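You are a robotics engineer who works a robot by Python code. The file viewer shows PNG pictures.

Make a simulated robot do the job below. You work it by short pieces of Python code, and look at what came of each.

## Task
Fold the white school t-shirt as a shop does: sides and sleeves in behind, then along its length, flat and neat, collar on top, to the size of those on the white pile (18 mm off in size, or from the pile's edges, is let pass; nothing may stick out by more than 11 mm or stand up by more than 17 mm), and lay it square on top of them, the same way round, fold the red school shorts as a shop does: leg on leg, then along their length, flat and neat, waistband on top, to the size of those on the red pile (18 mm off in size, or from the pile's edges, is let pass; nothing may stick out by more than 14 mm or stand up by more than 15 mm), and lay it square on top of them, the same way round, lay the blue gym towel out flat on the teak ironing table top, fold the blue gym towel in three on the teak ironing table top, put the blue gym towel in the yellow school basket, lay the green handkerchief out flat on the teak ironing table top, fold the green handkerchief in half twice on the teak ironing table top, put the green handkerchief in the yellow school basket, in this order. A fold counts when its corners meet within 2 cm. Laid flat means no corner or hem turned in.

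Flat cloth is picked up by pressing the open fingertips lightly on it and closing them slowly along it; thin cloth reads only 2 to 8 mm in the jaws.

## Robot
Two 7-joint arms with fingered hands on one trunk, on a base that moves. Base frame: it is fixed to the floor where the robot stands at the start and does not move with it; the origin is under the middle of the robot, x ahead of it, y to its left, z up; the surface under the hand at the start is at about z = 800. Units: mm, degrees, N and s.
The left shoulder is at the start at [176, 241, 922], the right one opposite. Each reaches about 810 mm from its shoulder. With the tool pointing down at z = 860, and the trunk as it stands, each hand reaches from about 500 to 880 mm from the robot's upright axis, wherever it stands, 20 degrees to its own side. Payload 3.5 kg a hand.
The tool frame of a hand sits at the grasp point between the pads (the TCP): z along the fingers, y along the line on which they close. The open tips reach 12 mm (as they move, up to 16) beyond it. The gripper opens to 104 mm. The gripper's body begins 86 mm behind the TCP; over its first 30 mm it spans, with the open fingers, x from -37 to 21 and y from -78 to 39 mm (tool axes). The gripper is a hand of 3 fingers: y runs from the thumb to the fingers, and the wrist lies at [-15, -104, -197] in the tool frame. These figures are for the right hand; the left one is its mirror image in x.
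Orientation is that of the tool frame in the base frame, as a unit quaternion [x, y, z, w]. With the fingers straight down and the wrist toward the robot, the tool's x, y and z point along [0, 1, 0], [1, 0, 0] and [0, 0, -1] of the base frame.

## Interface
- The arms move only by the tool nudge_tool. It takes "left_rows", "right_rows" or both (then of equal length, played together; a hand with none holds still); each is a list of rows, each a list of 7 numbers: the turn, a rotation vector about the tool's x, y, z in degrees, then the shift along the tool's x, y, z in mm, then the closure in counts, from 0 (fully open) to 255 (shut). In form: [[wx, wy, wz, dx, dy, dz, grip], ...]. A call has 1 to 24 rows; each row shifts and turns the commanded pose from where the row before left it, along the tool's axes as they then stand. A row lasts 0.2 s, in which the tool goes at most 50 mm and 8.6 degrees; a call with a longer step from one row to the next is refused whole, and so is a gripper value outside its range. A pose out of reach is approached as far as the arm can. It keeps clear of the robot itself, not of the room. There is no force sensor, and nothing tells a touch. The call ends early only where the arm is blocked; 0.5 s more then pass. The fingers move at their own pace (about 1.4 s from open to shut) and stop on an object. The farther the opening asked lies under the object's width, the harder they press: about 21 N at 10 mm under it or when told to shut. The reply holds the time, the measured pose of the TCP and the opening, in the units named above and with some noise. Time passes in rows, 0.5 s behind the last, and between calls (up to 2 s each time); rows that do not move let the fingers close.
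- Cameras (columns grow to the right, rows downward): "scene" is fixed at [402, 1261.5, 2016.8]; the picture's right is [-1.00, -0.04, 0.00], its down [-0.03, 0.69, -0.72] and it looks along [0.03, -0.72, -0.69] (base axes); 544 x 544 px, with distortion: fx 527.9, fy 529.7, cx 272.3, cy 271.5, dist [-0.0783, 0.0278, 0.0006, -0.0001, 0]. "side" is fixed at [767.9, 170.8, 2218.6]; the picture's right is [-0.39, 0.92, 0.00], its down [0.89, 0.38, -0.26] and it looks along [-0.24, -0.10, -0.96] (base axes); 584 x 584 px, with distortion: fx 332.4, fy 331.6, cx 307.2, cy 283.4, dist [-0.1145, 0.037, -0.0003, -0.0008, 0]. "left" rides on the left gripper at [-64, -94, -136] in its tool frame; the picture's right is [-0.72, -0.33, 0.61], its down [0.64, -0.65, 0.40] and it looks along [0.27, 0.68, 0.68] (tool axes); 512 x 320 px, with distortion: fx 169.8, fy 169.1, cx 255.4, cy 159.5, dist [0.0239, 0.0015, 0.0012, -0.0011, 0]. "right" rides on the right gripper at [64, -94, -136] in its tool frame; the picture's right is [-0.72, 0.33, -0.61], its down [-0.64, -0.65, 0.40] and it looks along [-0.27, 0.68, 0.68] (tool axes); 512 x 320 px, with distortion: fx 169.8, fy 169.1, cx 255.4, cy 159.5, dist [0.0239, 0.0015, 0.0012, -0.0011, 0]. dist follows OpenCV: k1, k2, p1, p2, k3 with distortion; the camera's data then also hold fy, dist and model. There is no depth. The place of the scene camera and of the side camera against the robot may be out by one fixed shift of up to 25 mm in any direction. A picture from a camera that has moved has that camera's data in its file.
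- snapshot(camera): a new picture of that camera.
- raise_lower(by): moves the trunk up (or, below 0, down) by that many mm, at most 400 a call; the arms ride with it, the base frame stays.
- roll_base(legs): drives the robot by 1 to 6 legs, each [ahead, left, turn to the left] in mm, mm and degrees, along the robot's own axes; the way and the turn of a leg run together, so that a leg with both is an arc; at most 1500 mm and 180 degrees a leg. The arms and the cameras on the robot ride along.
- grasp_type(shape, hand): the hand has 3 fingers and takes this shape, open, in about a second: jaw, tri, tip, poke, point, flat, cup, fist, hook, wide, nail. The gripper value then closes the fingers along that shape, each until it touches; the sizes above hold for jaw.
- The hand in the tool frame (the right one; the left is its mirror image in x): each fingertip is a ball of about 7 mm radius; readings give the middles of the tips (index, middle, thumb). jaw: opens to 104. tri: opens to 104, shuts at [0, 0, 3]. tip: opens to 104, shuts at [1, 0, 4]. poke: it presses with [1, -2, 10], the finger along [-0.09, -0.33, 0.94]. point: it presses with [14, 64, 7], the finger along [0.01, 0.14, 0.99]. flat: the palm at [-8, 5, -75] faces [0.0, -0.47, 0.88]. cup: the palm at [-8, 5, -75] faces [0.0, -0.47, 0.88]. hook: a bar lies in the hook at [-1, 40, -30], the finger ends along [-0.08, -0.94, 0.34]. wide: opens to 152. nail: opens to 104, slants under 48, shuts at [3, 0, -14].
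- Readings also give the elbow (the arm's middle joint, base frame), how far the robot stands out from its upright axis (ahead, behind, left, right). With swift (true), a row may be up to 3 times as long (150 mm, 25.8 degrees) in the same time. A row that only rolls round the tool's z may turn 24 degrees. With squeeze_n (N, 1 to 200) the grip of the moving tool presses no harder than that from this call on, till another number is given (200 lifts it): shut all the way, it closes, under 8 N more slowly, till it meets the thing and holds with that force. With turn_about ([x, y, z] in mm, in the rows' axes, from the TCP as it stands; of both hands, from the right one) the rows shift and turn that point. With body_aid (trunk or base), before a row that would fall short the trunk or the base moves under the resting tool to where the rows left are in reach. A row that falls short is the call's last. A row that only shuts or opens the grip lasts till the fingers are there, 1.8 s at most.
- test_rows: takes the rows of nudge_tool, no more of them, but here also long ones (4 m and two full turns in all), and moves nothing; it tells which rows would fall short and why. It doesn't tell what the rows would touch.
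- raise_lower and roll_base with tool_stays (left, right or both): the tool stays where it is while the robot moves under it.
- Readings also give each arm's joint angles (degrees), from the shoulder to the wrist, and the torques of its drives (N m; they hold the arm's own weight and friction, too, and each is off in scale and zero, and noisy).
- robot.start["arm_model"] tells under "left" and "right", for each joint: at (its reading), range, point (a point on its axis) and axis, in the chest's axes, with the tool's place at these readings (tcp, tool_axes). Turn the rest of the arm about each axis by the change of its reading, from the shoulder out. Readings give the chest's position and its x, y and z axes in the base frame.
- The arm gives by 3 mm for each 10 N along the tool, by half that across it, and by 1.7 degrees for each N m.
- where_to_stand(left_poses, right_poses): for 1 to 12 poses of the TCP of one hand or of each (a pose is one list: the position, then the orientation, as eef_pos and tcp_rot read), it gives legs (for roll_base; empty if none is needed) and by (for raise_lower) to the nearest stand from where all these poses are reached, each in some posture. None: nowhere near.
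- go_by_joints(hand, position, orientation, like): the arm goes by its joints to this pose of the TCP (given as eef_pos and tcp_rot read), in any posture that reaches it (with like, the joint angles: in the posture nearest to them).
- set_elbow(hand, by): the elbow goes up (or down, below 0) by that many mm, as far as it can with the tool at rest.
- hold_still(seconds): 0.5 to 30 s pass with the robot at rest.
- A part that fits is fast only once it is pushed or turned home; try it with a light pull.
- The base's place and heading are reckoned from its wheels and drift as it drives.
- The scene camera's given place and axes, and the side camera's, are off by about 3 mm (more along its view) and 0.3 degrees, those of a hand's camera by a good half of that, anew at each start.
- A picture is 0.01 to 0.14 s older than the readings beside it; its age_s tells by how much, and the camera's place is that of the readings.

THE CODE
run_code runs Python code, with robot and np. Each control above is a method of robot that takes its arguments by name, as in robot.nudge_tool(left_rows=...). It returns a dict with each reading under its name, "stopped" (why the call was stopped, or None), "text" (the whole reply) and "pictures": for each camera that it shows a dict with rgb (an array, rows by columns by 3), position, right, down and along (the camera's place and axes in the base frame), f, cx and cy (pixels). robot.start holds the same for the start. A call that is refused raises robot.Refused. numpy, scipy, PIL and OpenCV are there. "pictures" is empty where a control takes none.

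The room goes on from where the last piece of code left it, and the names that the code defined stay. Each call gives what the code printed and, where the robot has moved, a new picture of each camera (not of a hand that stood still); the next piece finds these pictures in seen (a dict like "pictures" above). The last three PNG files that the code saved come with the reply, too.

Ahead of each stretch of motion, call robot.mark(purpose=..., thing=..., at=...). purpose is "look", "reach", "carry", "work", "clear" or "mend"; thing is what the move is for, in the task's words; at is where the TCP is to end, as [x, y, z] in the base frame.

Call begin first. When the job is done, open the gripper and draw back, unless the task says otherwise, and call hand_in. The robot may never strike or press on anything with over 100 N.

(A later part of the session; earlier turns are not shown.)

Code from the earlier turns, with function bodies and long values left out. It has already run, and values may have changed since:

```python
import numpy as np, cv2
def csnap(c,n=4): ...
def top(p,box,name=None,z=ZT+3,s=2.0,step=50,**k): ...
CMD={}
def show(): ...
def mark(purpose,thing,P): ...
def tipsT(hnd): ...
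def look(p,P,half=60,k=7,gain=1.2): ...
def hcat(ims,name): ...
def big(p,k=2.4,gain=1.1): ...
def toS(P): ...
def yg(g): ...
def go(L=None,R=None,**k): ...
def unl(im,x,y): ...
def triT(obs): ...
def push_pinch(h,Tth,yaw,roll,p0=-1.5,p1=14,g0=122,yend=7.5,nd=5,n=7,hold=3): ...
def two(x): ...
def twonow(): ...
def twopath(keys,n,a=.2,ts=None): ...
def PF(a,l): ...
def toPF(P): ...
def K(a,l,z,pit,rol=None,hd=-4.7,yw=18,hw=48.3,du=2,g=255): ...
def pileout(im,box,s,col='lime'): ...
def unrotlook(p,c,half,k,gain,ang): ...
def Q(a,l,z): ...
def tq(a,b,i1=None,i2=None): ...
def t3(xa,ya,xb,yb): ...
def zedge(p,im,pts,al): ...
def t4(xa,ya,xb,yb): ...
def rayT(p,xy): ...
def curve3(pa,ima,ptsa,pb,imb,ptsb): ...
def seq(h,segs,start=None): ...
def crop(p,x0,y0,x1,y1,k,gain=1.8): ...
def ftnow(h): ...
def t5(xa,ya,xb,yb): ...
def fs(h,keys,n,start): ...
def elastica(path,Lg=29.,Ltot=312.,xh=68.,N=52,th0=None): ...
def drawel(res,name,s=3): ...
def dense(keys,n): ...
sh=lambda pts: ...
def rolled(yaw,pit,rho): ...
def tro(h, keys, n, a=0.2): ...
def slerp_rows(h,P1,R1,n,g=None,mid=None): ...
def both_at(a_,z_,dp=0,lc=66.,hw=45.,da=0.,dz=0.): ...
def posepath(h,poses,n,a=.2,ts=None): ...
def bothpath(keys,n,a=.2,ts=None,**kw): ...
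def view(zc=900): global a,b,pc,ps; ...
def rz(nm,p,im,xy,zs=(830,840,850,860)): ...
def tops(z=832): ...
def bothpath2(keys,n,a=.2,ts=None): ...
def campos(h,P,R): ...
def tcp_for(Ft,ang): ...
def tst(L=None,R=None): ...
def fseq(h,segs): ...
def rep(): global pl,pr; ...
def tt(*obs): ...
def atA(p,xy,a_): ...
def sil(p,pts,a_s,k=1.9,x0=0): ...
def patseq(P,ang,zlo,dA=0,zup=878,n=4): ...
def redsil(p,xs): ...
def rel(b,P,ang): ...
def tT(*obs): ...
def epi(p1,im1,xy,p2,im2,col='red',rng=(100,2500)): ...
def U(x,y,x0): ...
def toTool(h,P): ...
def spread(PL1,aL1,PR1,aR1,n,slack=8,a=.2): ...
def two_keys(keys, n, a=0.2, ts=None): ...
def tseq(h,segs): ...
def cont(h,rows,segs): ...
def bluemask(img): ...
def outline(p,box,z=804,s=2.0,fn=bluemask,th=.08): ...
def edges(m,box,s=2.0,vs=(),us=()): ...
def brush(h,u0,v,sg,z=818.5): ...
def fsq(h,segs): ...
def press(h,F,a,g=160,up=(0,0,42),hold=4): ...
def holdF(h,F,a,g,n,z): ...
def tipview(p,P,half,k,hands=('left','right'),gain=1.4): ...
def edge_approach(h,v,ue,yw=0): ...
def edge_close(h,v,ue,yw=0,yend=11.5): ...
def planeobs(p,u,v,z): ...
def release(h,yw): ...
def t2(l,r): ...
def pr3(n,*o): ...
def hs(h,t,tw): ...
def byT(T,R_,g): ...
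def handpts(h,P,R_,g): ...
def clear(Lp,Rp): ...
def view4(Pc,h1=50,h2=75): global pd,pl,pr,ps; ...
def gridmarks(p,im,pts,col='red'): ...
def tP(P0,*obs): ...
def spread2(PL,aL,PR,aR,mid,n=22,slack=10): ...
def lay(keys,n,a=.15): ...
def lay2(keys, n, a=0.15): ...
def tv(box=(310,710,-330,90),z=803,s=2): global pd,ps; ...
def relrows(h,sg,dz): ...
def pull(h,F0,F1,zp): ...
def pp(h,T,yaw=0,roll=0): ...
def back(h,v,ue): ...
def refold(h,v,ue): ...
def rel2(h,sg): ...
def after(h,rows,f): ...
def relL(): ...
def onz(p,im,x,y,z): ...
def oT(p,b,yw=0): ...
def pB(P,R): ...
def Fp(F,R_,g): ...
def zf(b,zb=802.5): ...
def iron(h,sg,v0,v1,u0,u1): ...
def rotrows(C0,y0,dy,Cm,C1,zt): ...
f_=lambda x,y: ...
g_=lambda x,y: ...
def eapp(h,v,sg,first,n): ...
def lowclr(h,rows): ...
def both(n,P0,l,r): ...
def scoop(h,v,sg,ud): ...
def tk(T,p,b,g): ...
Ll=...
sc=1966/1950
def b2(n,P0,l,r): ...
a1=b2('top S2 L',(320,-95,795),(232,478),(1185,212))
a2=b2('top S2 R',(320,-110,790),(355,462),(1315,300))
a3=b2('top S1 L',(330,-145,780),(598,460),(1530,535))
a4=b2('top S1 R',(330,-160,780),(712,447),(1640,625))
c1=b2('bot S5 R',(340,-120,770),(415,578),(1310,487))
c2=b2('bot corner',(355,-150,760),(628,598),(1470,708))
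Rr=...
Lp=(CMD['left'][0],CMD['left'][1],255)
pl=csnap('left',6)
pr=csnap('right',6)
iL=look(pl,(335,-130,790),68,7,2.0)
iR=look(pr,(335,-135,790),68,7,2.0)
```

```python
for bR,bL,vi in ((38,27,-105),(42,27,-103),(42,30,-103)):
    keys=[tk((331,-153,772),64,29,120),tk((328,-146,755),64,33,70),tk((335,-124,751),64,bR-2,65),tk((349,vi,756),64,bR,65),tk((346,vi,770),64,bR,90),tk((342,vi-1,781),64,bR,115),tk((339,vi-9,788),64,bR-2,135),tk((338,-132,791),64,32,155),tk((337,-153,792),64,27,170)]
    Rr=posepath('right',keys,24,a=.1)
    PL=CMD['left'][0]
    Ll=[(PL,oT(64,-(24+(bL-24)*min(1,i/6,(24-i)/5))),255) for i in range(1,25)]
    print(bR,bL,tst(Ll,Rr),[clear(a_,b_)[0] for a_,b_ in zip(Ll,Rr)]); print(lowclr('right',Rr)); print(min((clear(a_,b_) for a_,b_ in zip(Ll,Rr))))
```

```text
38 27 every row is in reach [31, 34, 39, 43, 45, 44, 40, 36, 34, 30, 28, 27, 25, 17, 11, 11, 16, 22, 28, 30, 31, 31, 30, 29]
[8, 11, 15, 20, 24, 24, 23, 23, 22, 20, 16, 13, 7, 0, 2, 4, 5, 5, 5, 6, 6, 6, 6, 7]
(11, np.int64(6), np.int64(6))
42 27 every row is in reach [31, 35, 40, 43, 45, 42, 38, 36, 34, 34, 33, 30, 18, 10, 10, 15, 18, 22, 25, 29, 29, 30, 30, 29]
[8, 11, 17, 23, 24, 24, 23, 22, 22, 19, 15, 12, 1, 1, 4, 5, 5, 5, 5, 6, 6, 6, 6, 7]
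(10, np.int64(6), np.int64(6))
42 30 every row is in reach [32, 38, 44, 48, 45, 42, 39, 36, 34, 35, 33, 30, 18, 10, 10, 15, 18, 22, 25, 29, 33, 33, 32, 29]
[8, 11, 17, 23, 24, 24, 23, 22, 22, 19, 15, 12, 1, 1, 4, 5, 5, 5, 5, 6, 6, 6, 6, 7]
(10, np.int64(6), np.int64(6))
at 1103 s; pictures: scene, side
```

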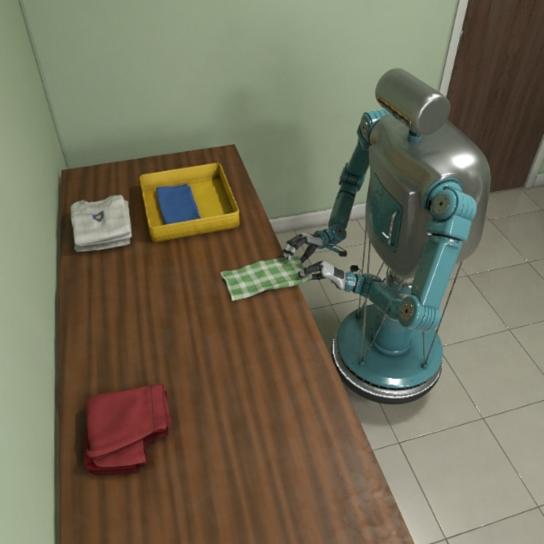

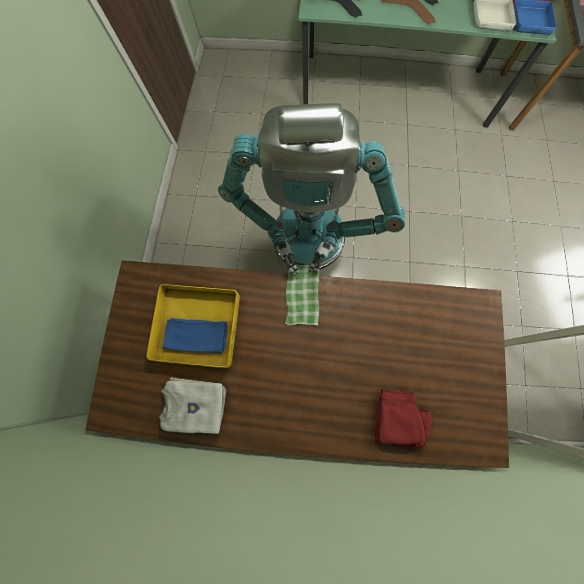

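```python
bR,bL,vi=39,27,-103
keys=[tk((331,-153,772),64,29,120),tk((327,-146,755),64,33,70),tk((334,-124,751),64,bR-2,65),tk((348,vi,756),64,bR,65),tk((345,vi,769),64,bR,90),tk((340,vi-1,782),64,bR,115)]
Rr=posepath('right',keys,15,a=.12)
Ll=posepath('left',[(CMD['left'][0]+[-4,0,2],oT(64,-bL),255)],6)
print(min(clear(a_,b_) for a_,b_ in zip(Ll+[Ll[-1]]*9,Rr)),lowclr('right',Rr))
mark('mend','green handkerchief',Rr[-1][0])
go(Ll,Rr); show()
pl=csnap('left',6); pr=csnap('right',6)
iL=look(pl,(335,-125,790),68,7,2.0); iR=look(pr,(335,-115,790),68,7,2.0); hcat([iL,iR],'a.png')
```

```text
(11, np.int64(6), np.int64(6)) [8, 12, 17, 23, 25, 24, 23, 22, 20, 17, 14, 8, 1, 2, 4]
left P [332.  -83.9 808.3] ypr [-24.3  66.4 -11.7] w 0.2 meas-cmd [-0.  -0.1 -0.1] tips [[-6.9, 2.5, 4.1], [11.0, 4.8, 4.1], [-0.2, -10.0, 3.3]] tipz [803.3 801.8 791.1]
     q [39.9, 34.1, -100.0, 103.6, -85.3, -74.6, 129.9] tau [5.26, 1.69, 3.75, 3.95, -0.76, -0.41, 0.07]
right P [ 354.7 -106.5  814.8] ypr [35.8 69.3 16.1] w 59.0 meas-cmd [ 0.8 -0.7 -0.9] tips [[5.5, 34.9, 3.8], [-11.0, 35.0, 3.8], [-0.4, -36.3, 3.5]] tipz [839.4 834.9 773.9]
     q [17.9, 25.4, -62.8, 95.9, -115.4, -40.0, 150.4] tau [7.12, -0.28, 1.09, 6.3, -0.31, -0.92, 0.23]
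at 1107 s; pictures: scene, right, left, side, a.png
```

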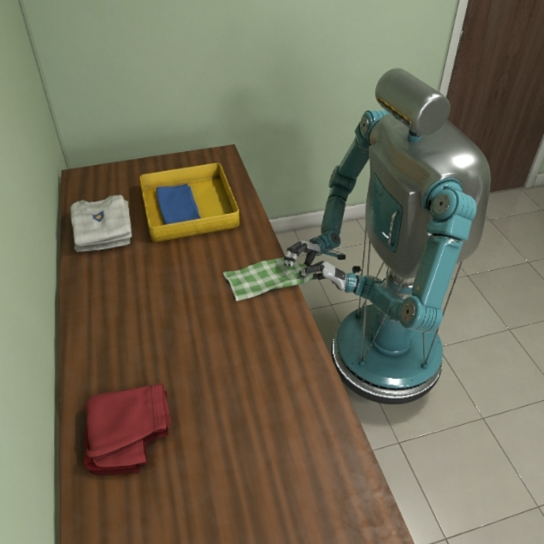

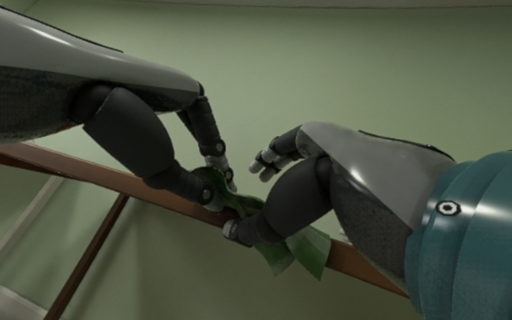

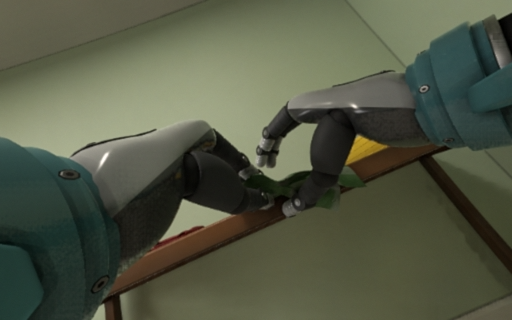

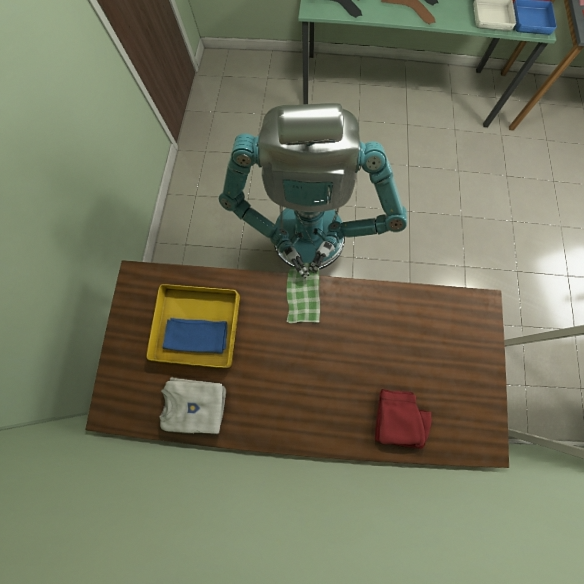

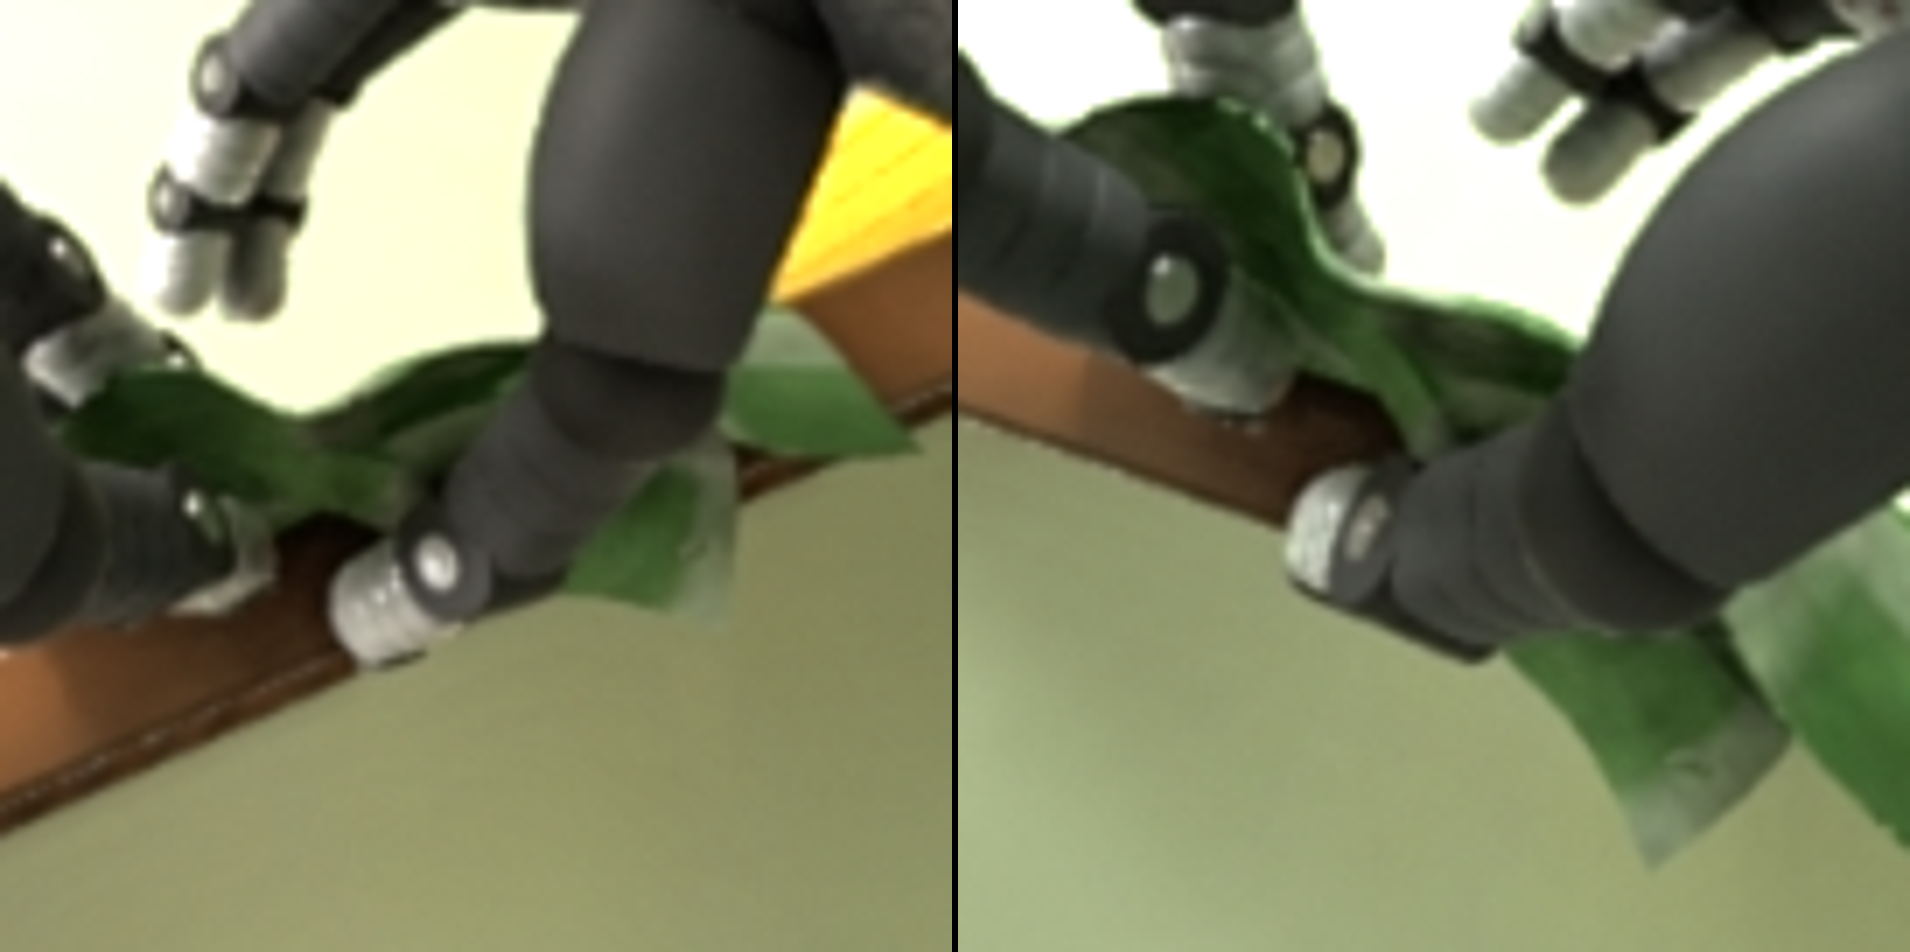

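```python
keys=[tk((342,-106,793),66,38,130),tk((344,-109,803),69,37,140),tk((344,-126,804),72,32,150),tk((342,-146,804),72,27,160)]
Rr=posepath('right',keys,13,a=.15)
Ll=posepath('left',[(CMD['left'][0]+[1,0,9],oT(66,-bL),255)],5)
print(tst(Ll+[Ll[-1]]*8,Rr),[clear(a_,b_)[0] for a_,b_ in zip(Ll+[Ll[-1]]*8,Rr)],lowclr('right',Rr))
mark('reach','green handkerchief',Rr[-1][0])
go(Ll,Rr); show()
pl=csnap('left',6); pr=csnap('right',6)
iL=look(pl,(335,-130,800),68,7,2.0); iR=look(pr,(335,-135,800),68,7,2.0); hcat([iL,iR],'a.png')
```

```text
every row is in reach [10, 9, 8, 8, 10, 13, 17, 21, 25, 28, 30, 31, 31] [3, 2, 1, 0, 0, 0, 0, 0, 0, 1, 1, 2, 2]
left P [333.1 -82.2 815.6] ypr [-24.9  68.3 -10.9] w 0.2 meas-cmd [ 0.   1.5 -1.8] tips [[-6.9, 2.5, 4.1], [11.0, 4.8, 4.1], [-0.2, -10.0, 3.3]] tipz [810.7 809.4 798.3]
     q [40.2, 34.3, -99.8, 104.0, -86.8, -75.1, 129.7] tau [5.46, 1.53, 3.51, 3.91, -0.75, -0.43, 0.08]
right P [ 347.6 -147.8  830.5] ypr [25.7 74.   8.3] w 39.0 meas-cmd [-0.2 -0.4  0.2] tips [[6.6, 26.3, 3.9], [-10.9, 27.4, 4.7], [0.1, -27.2, 3.8]] tipz [848.4 846.7 796.6]
     q [11.1, 26.0, -58.0, 99.1, -119.2, -47.3, 140.2] tau [6.36, -0.64, 0.7, 6.19, -0.41, -0.99, 0.25]
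at 1110 s; pictures: scene, right, left, side, a.png
```

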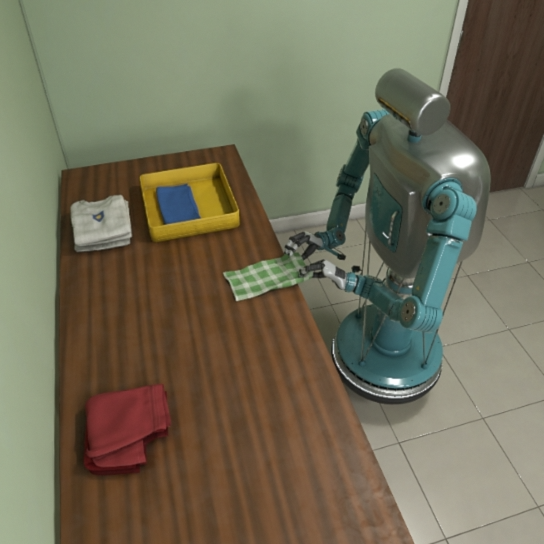

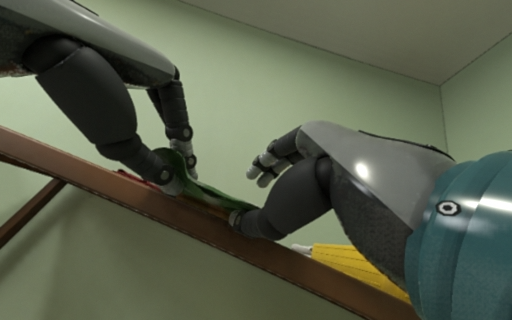

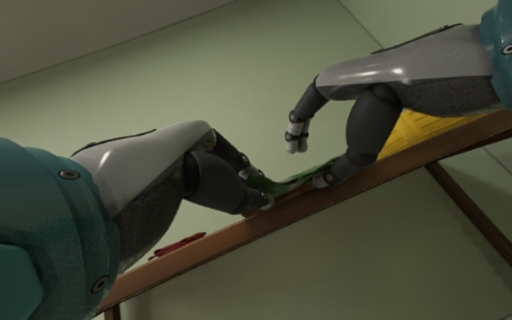

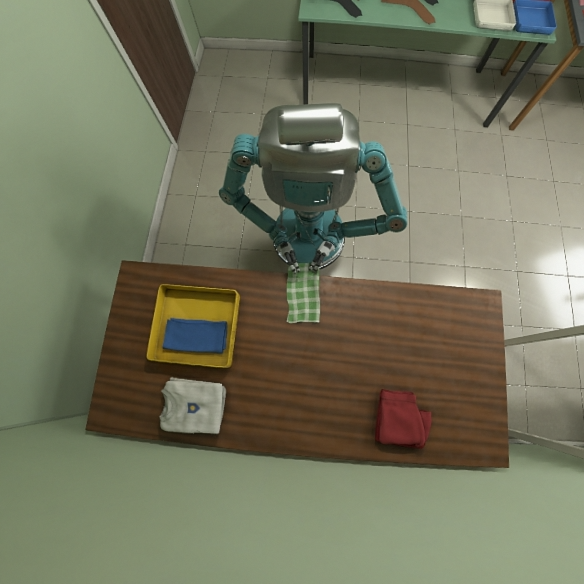

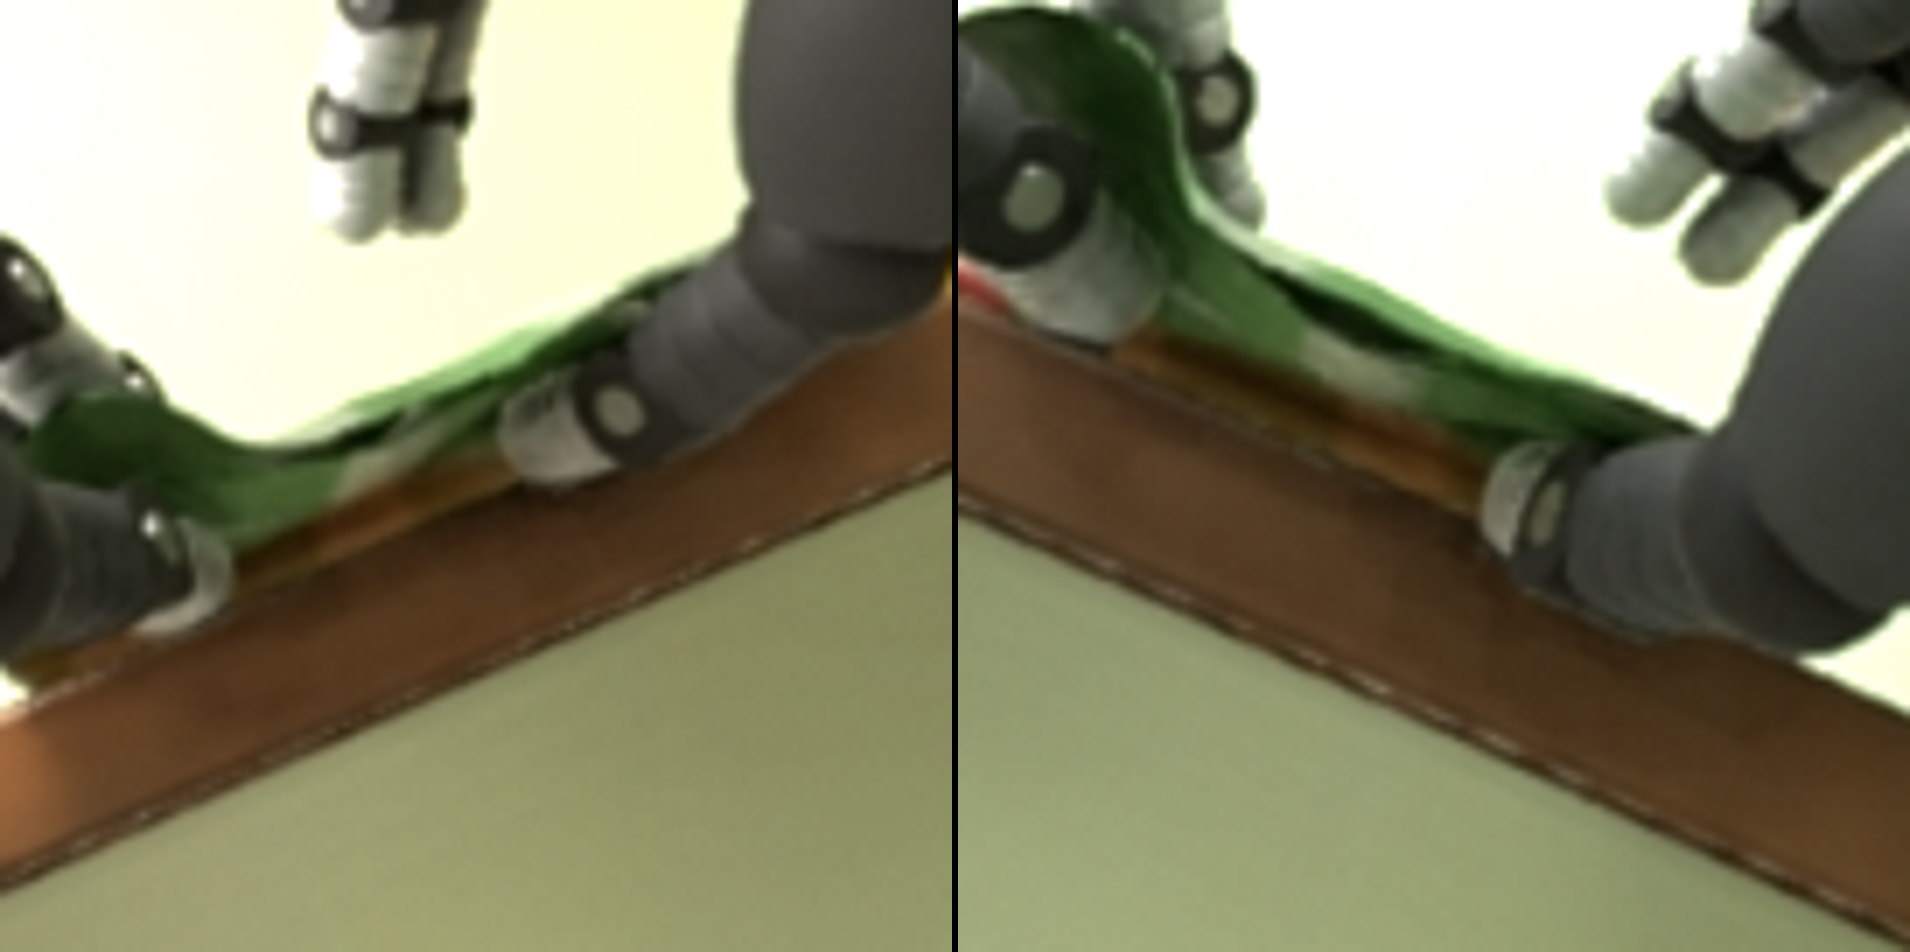

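```python
Rr=[tk(T,p,27,g) for T,p,g in(((340,-148,804),71,175),((338,-150,805),69,195),((336,-151,805),67,220),((335,-151,806),66,245),((335,-151,806),66,255),((335,-151,806),66,255),((335,-151,806),66,255),((335,-151,806),66,255))]
mark('reach','green handkerchief',Rr[-1][0])
go(None,Rr); show()
pl=csnap('left',6); pr=csnap('right',6)
iL=look(pl,(335,-130,800),68,7,2.0); iR=look(pr,(335,-135,800),68,7,2.0); hcat([iL,iR],'a.png')
ps=csnap('scene',12); pd=csnap('side',12)
box=(290,610,-220,-10)
hcat([top(pd,box,None,z=805,s=3.6,gain=1.3,step=20),top(ps,box,None,z=805,s=3.6,gain=1.3,step=20)],'b.png')
print(np.round(tipsT('left'),1),np.round(tipsT('right'),1))
```

```text
left P [333.2 -82.4 815.6] ypr [-24.9  68.2 -11. ] w 0.2 meas-cmd [ 0.1  1.4 -1.8] tips [[-6.9, 2.5, 4.1], [11.0, 4.8, 4.1], [-0.2, -10.0, 3.3]] tipz [810.7 809.4 798.3]
     q [40.2, 34.3, -99.8, 104.0, -86.8, -75.1, 129.7] tau [5.23, 1.44, 3.73, 4.04, -0.77, -0.43, 0.1]
right P [ 335.9 -153.4  814.6] ypr [24.9 68.4 10.7] w 0.1 meas-cmd [ 0.1 -1.   0.2] tips [[7.0, 3.2, 4.2], [-11.4, 4.5, 3.7], [-0.5, -10.7, 3.5]] tipz [810.3 808.3 796.5]
     q [7.6, 27.3, -56.4, 102.5, -114.0, -43.6, 137.0] tau [5.01, -0.18, 0.57, 6.54, -0.36, -0.77, 0.19]
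[[334.7 -90.4 817.7]
 [343.  -74.4 816.4]
 [331.6 -84.1 805.3]] [[ 337.7 -145.3  817.3]
 [ 345.5 -161.9  815.3]
 [ 334.6 -152.2  803.5]]
at 1112 s; pictures: scene, right, side, a.png, b.png
```

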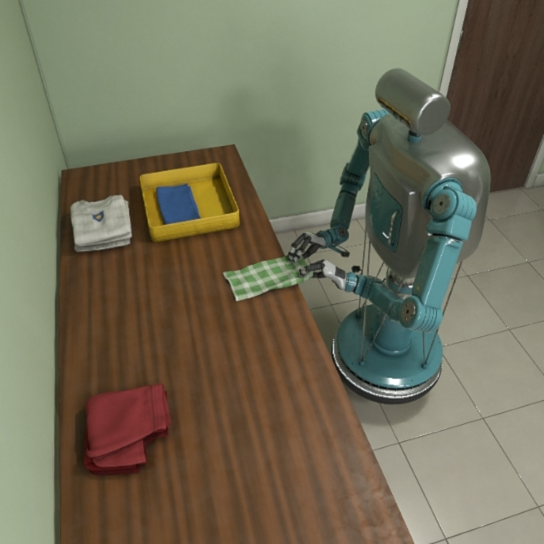

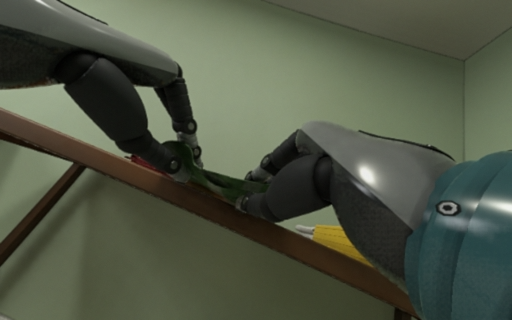

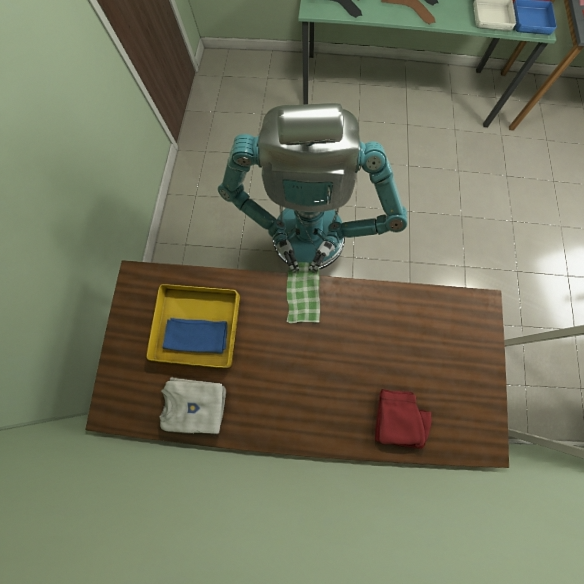

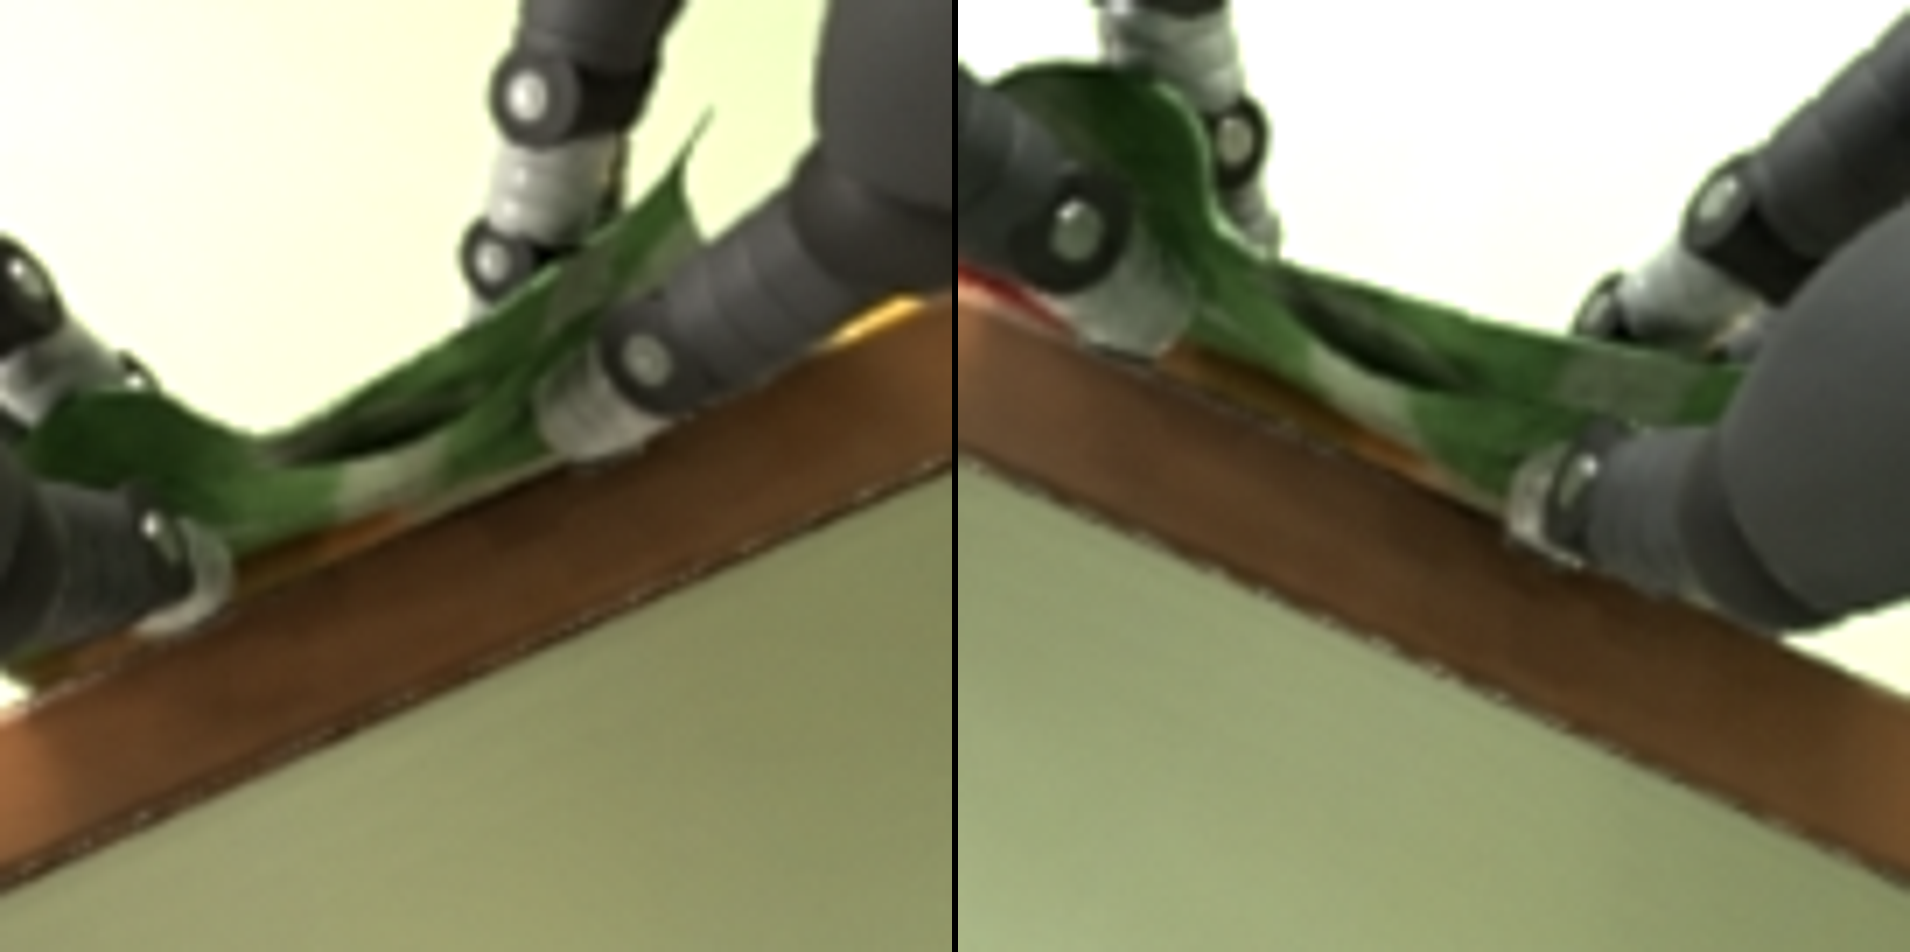

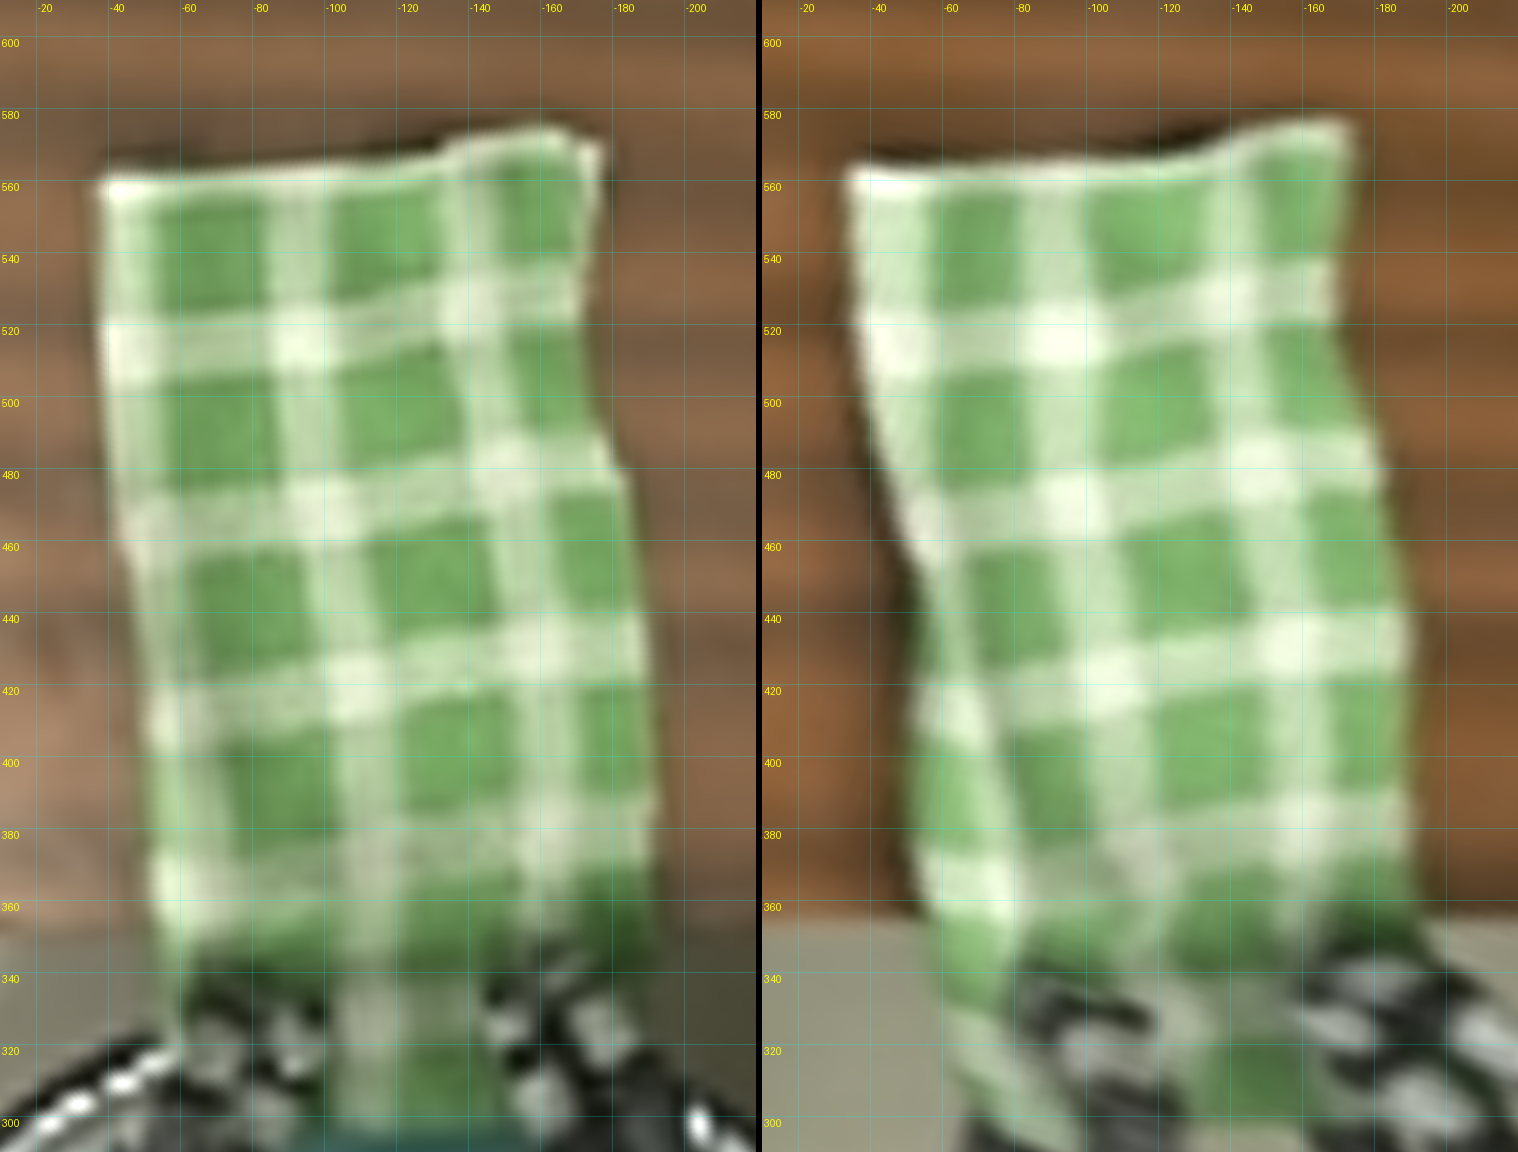

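```python
def arc(h,sg,D,dv,keys,n):
    P0=CMD[h][0]
    return posepath(h,[(np.array([P0[0]+f*D,P0[1]+dv*min(1,f*1.1),801+hh]),oT(p,-27*sg),255) for f,hh,p in keys],n,a=.15)
K=[(.08,42,46),(.25,76,22),(.5,92,2),(.74,72,-9),(.91,42,-12)]
Ll=arc('left',1,180,8,K,22); Rr=arc('right',-1,194,10,K,22)
print(tst(Ll,Rr),min(clear(a_,b_)[0] for a_,b_ in zip(Ll,Rr)),lowclr('left',Ll)[:5],np.round(Ll[-1][0]),np.round(Rr[-1][0]))
mark('work','green handkerchief',Ll[-1][0])
go(Ll,Rr); show()
pl=csnap('left',6); pr=csnap('right',6)
hcat([big(pl,1.9,1.5),big(pr,1.9,1.5)],'a.png')
ps=csnap('scene',8); pd=csnap('side',8)
box=(380,620,-220,-10)
hcat([top(pd,box,None,z=805,s=3,gain=1.3,step=20),top(ps,box,None,z=805,s=3,gain=1.3,step=20),look(ps,(490,-110,830),45,8,1.3)],'b.png')
```

```text
every row is in reach 34 [13, 14, 15, 18, 22] [497. -76. 843.] [ 512. -142.  843.]
left P [496.8 -73.9 843.9] ypr [  5.8 -13.2 -26.6] w 0.2 meas-cmd [-0.1  1.8  0.9] tips [[-6.5, 4.6, 4.7], [11.0, 4.8, 4.1], [-0.2, -10.0, 3.3]] tipz [834.8 827.4 836.2]
     q [78.7, 28.9, -80.8, 84.5, 60.7, -53.2, 70.4] tau [11.92, 1.6, 6.2, 1.5, -0.2, 0.31, -0.09]
right P [ 512.5 -143.5  841.2] ypr [ -6.  -13.3  26.5] w 0.1 meas-cmd [ 0.1 -1.1 -1.8] tips [[7.0, 3.2, 4.2], [-11.4, 4.5, 3.7], [-0.5, -10.7, 3.5]] tipz [833.  825.  833.1]
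     q [57.9, 11.2, -41.8, 76.6, 39.4, -72.6, 49.6] tau [19.46, -0.99, 2.49, 5.27, -0.22, 0.69, 0.11]
(picture shrunk)
at 1117 s; pictures: scene, right, left, side, a.png, b.png
```

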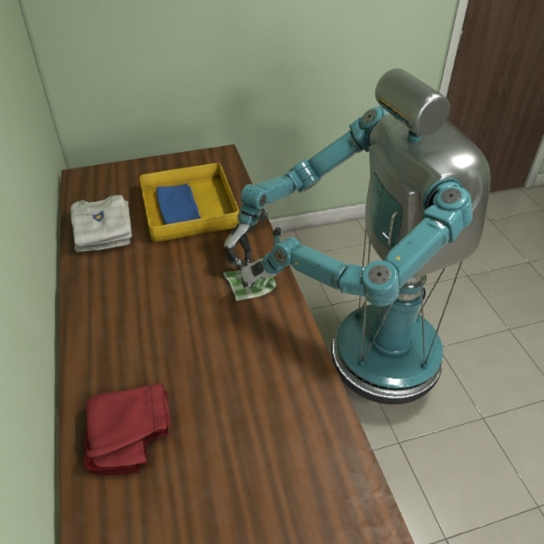

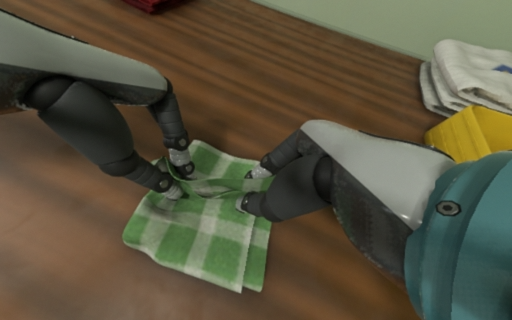

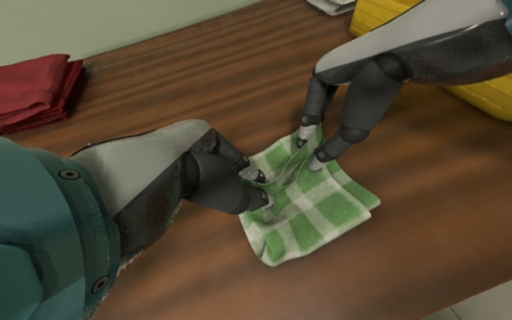

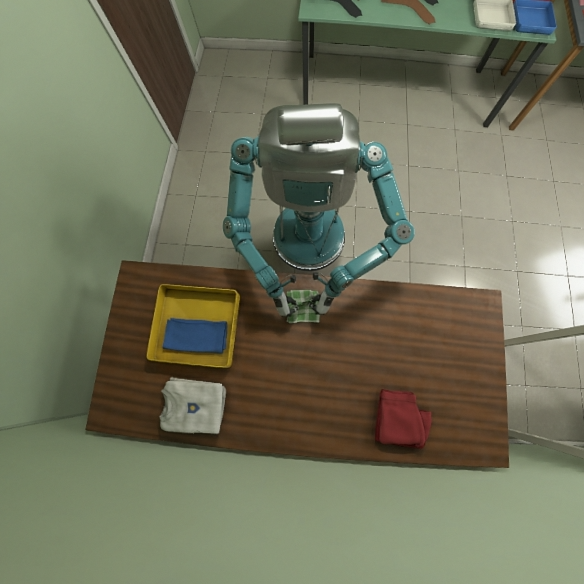

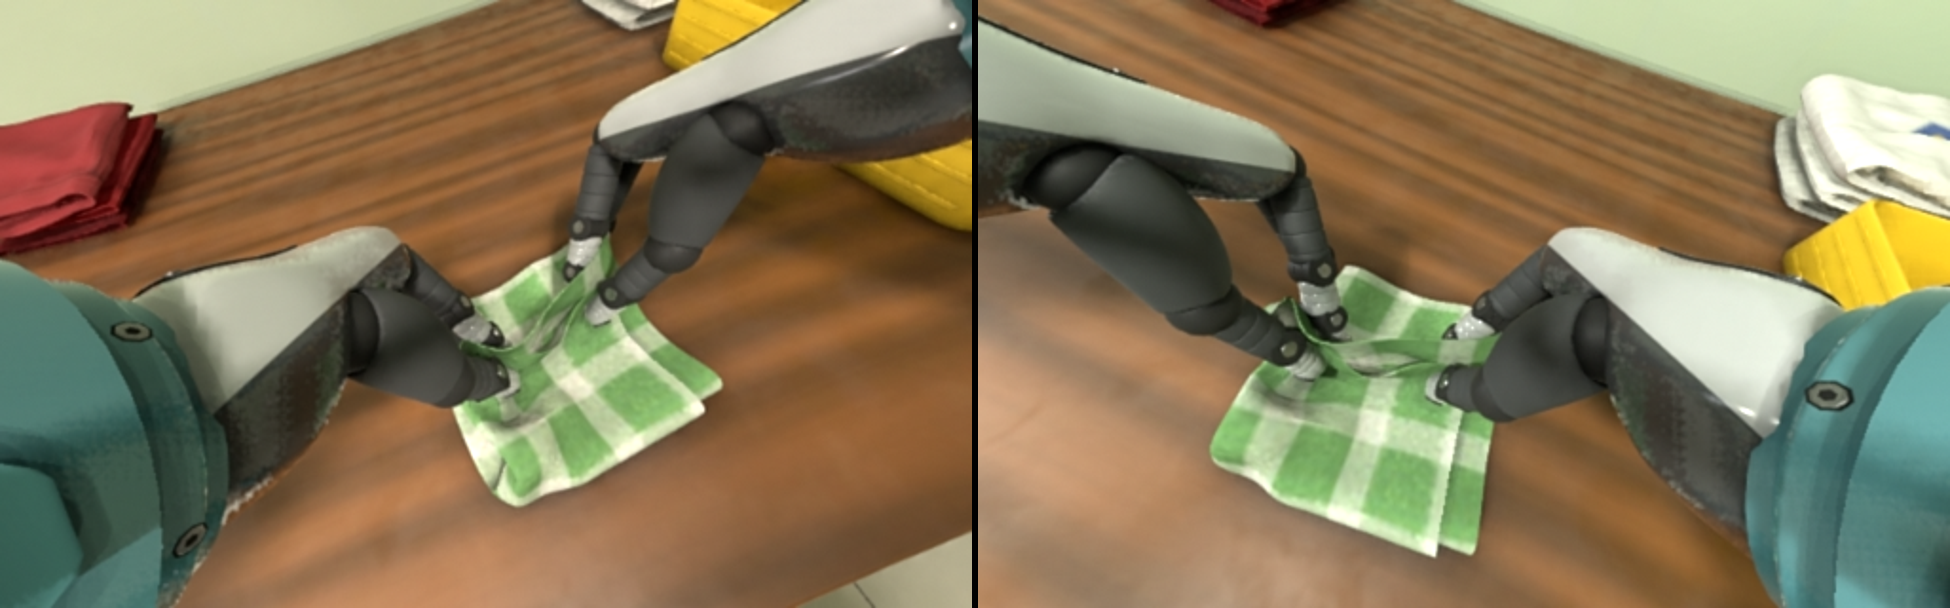

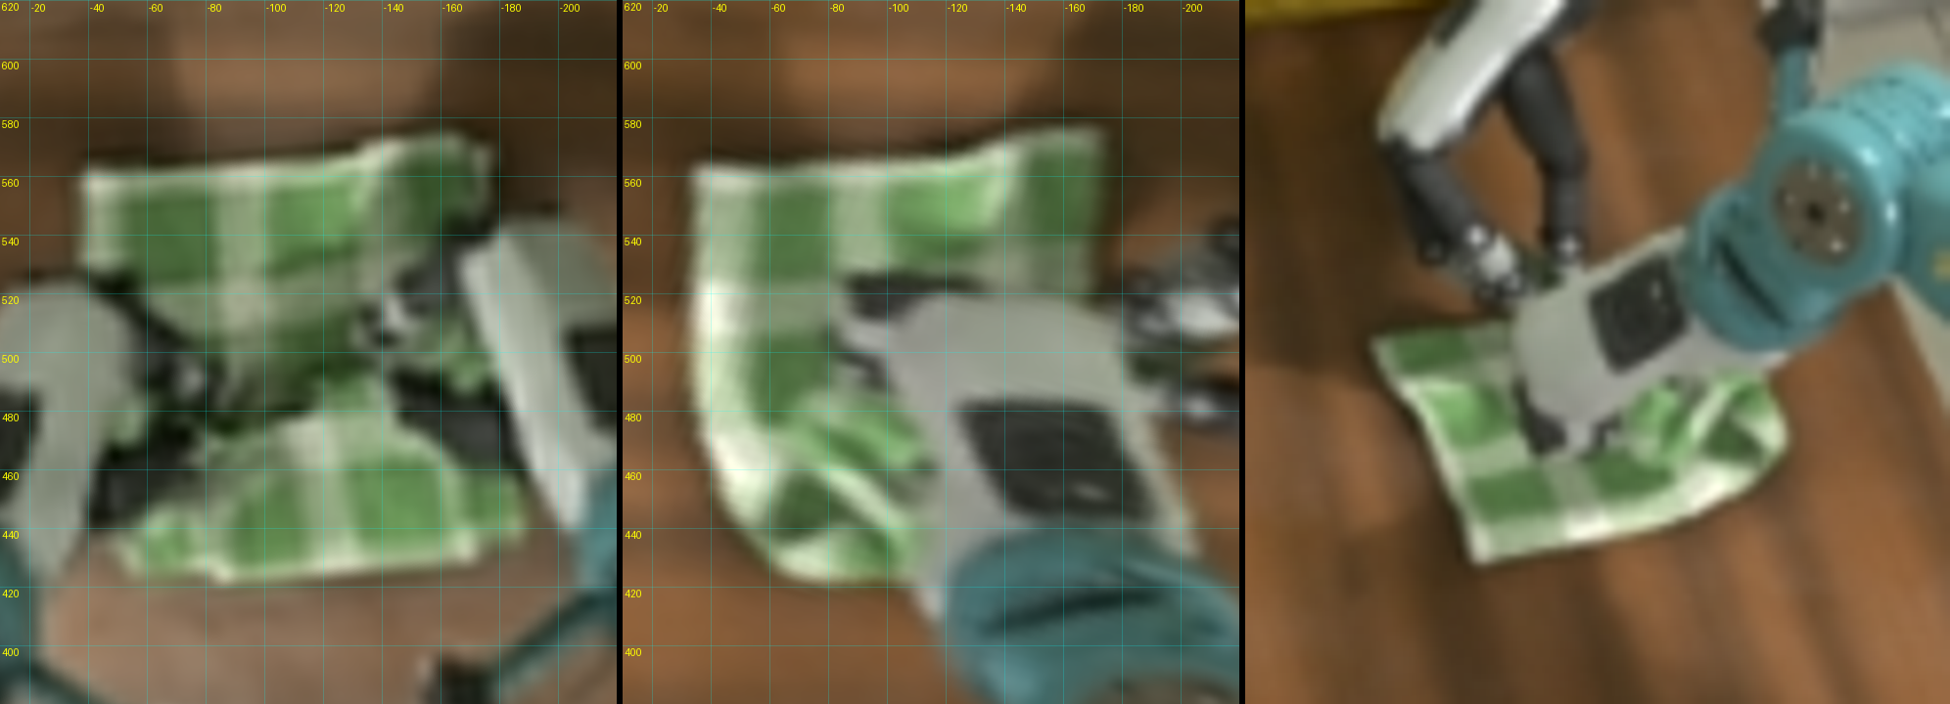

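```python
pl=csnap('left',12); pr=csnap('right',12)
iL=crop(pl,260,110,390,240,7,1.7); iR=crop(pr,160,150,300,300,7,1.7); hcat([iL,iR],'a.png')
```

```text
at 1117 s; pictures: a.png
```

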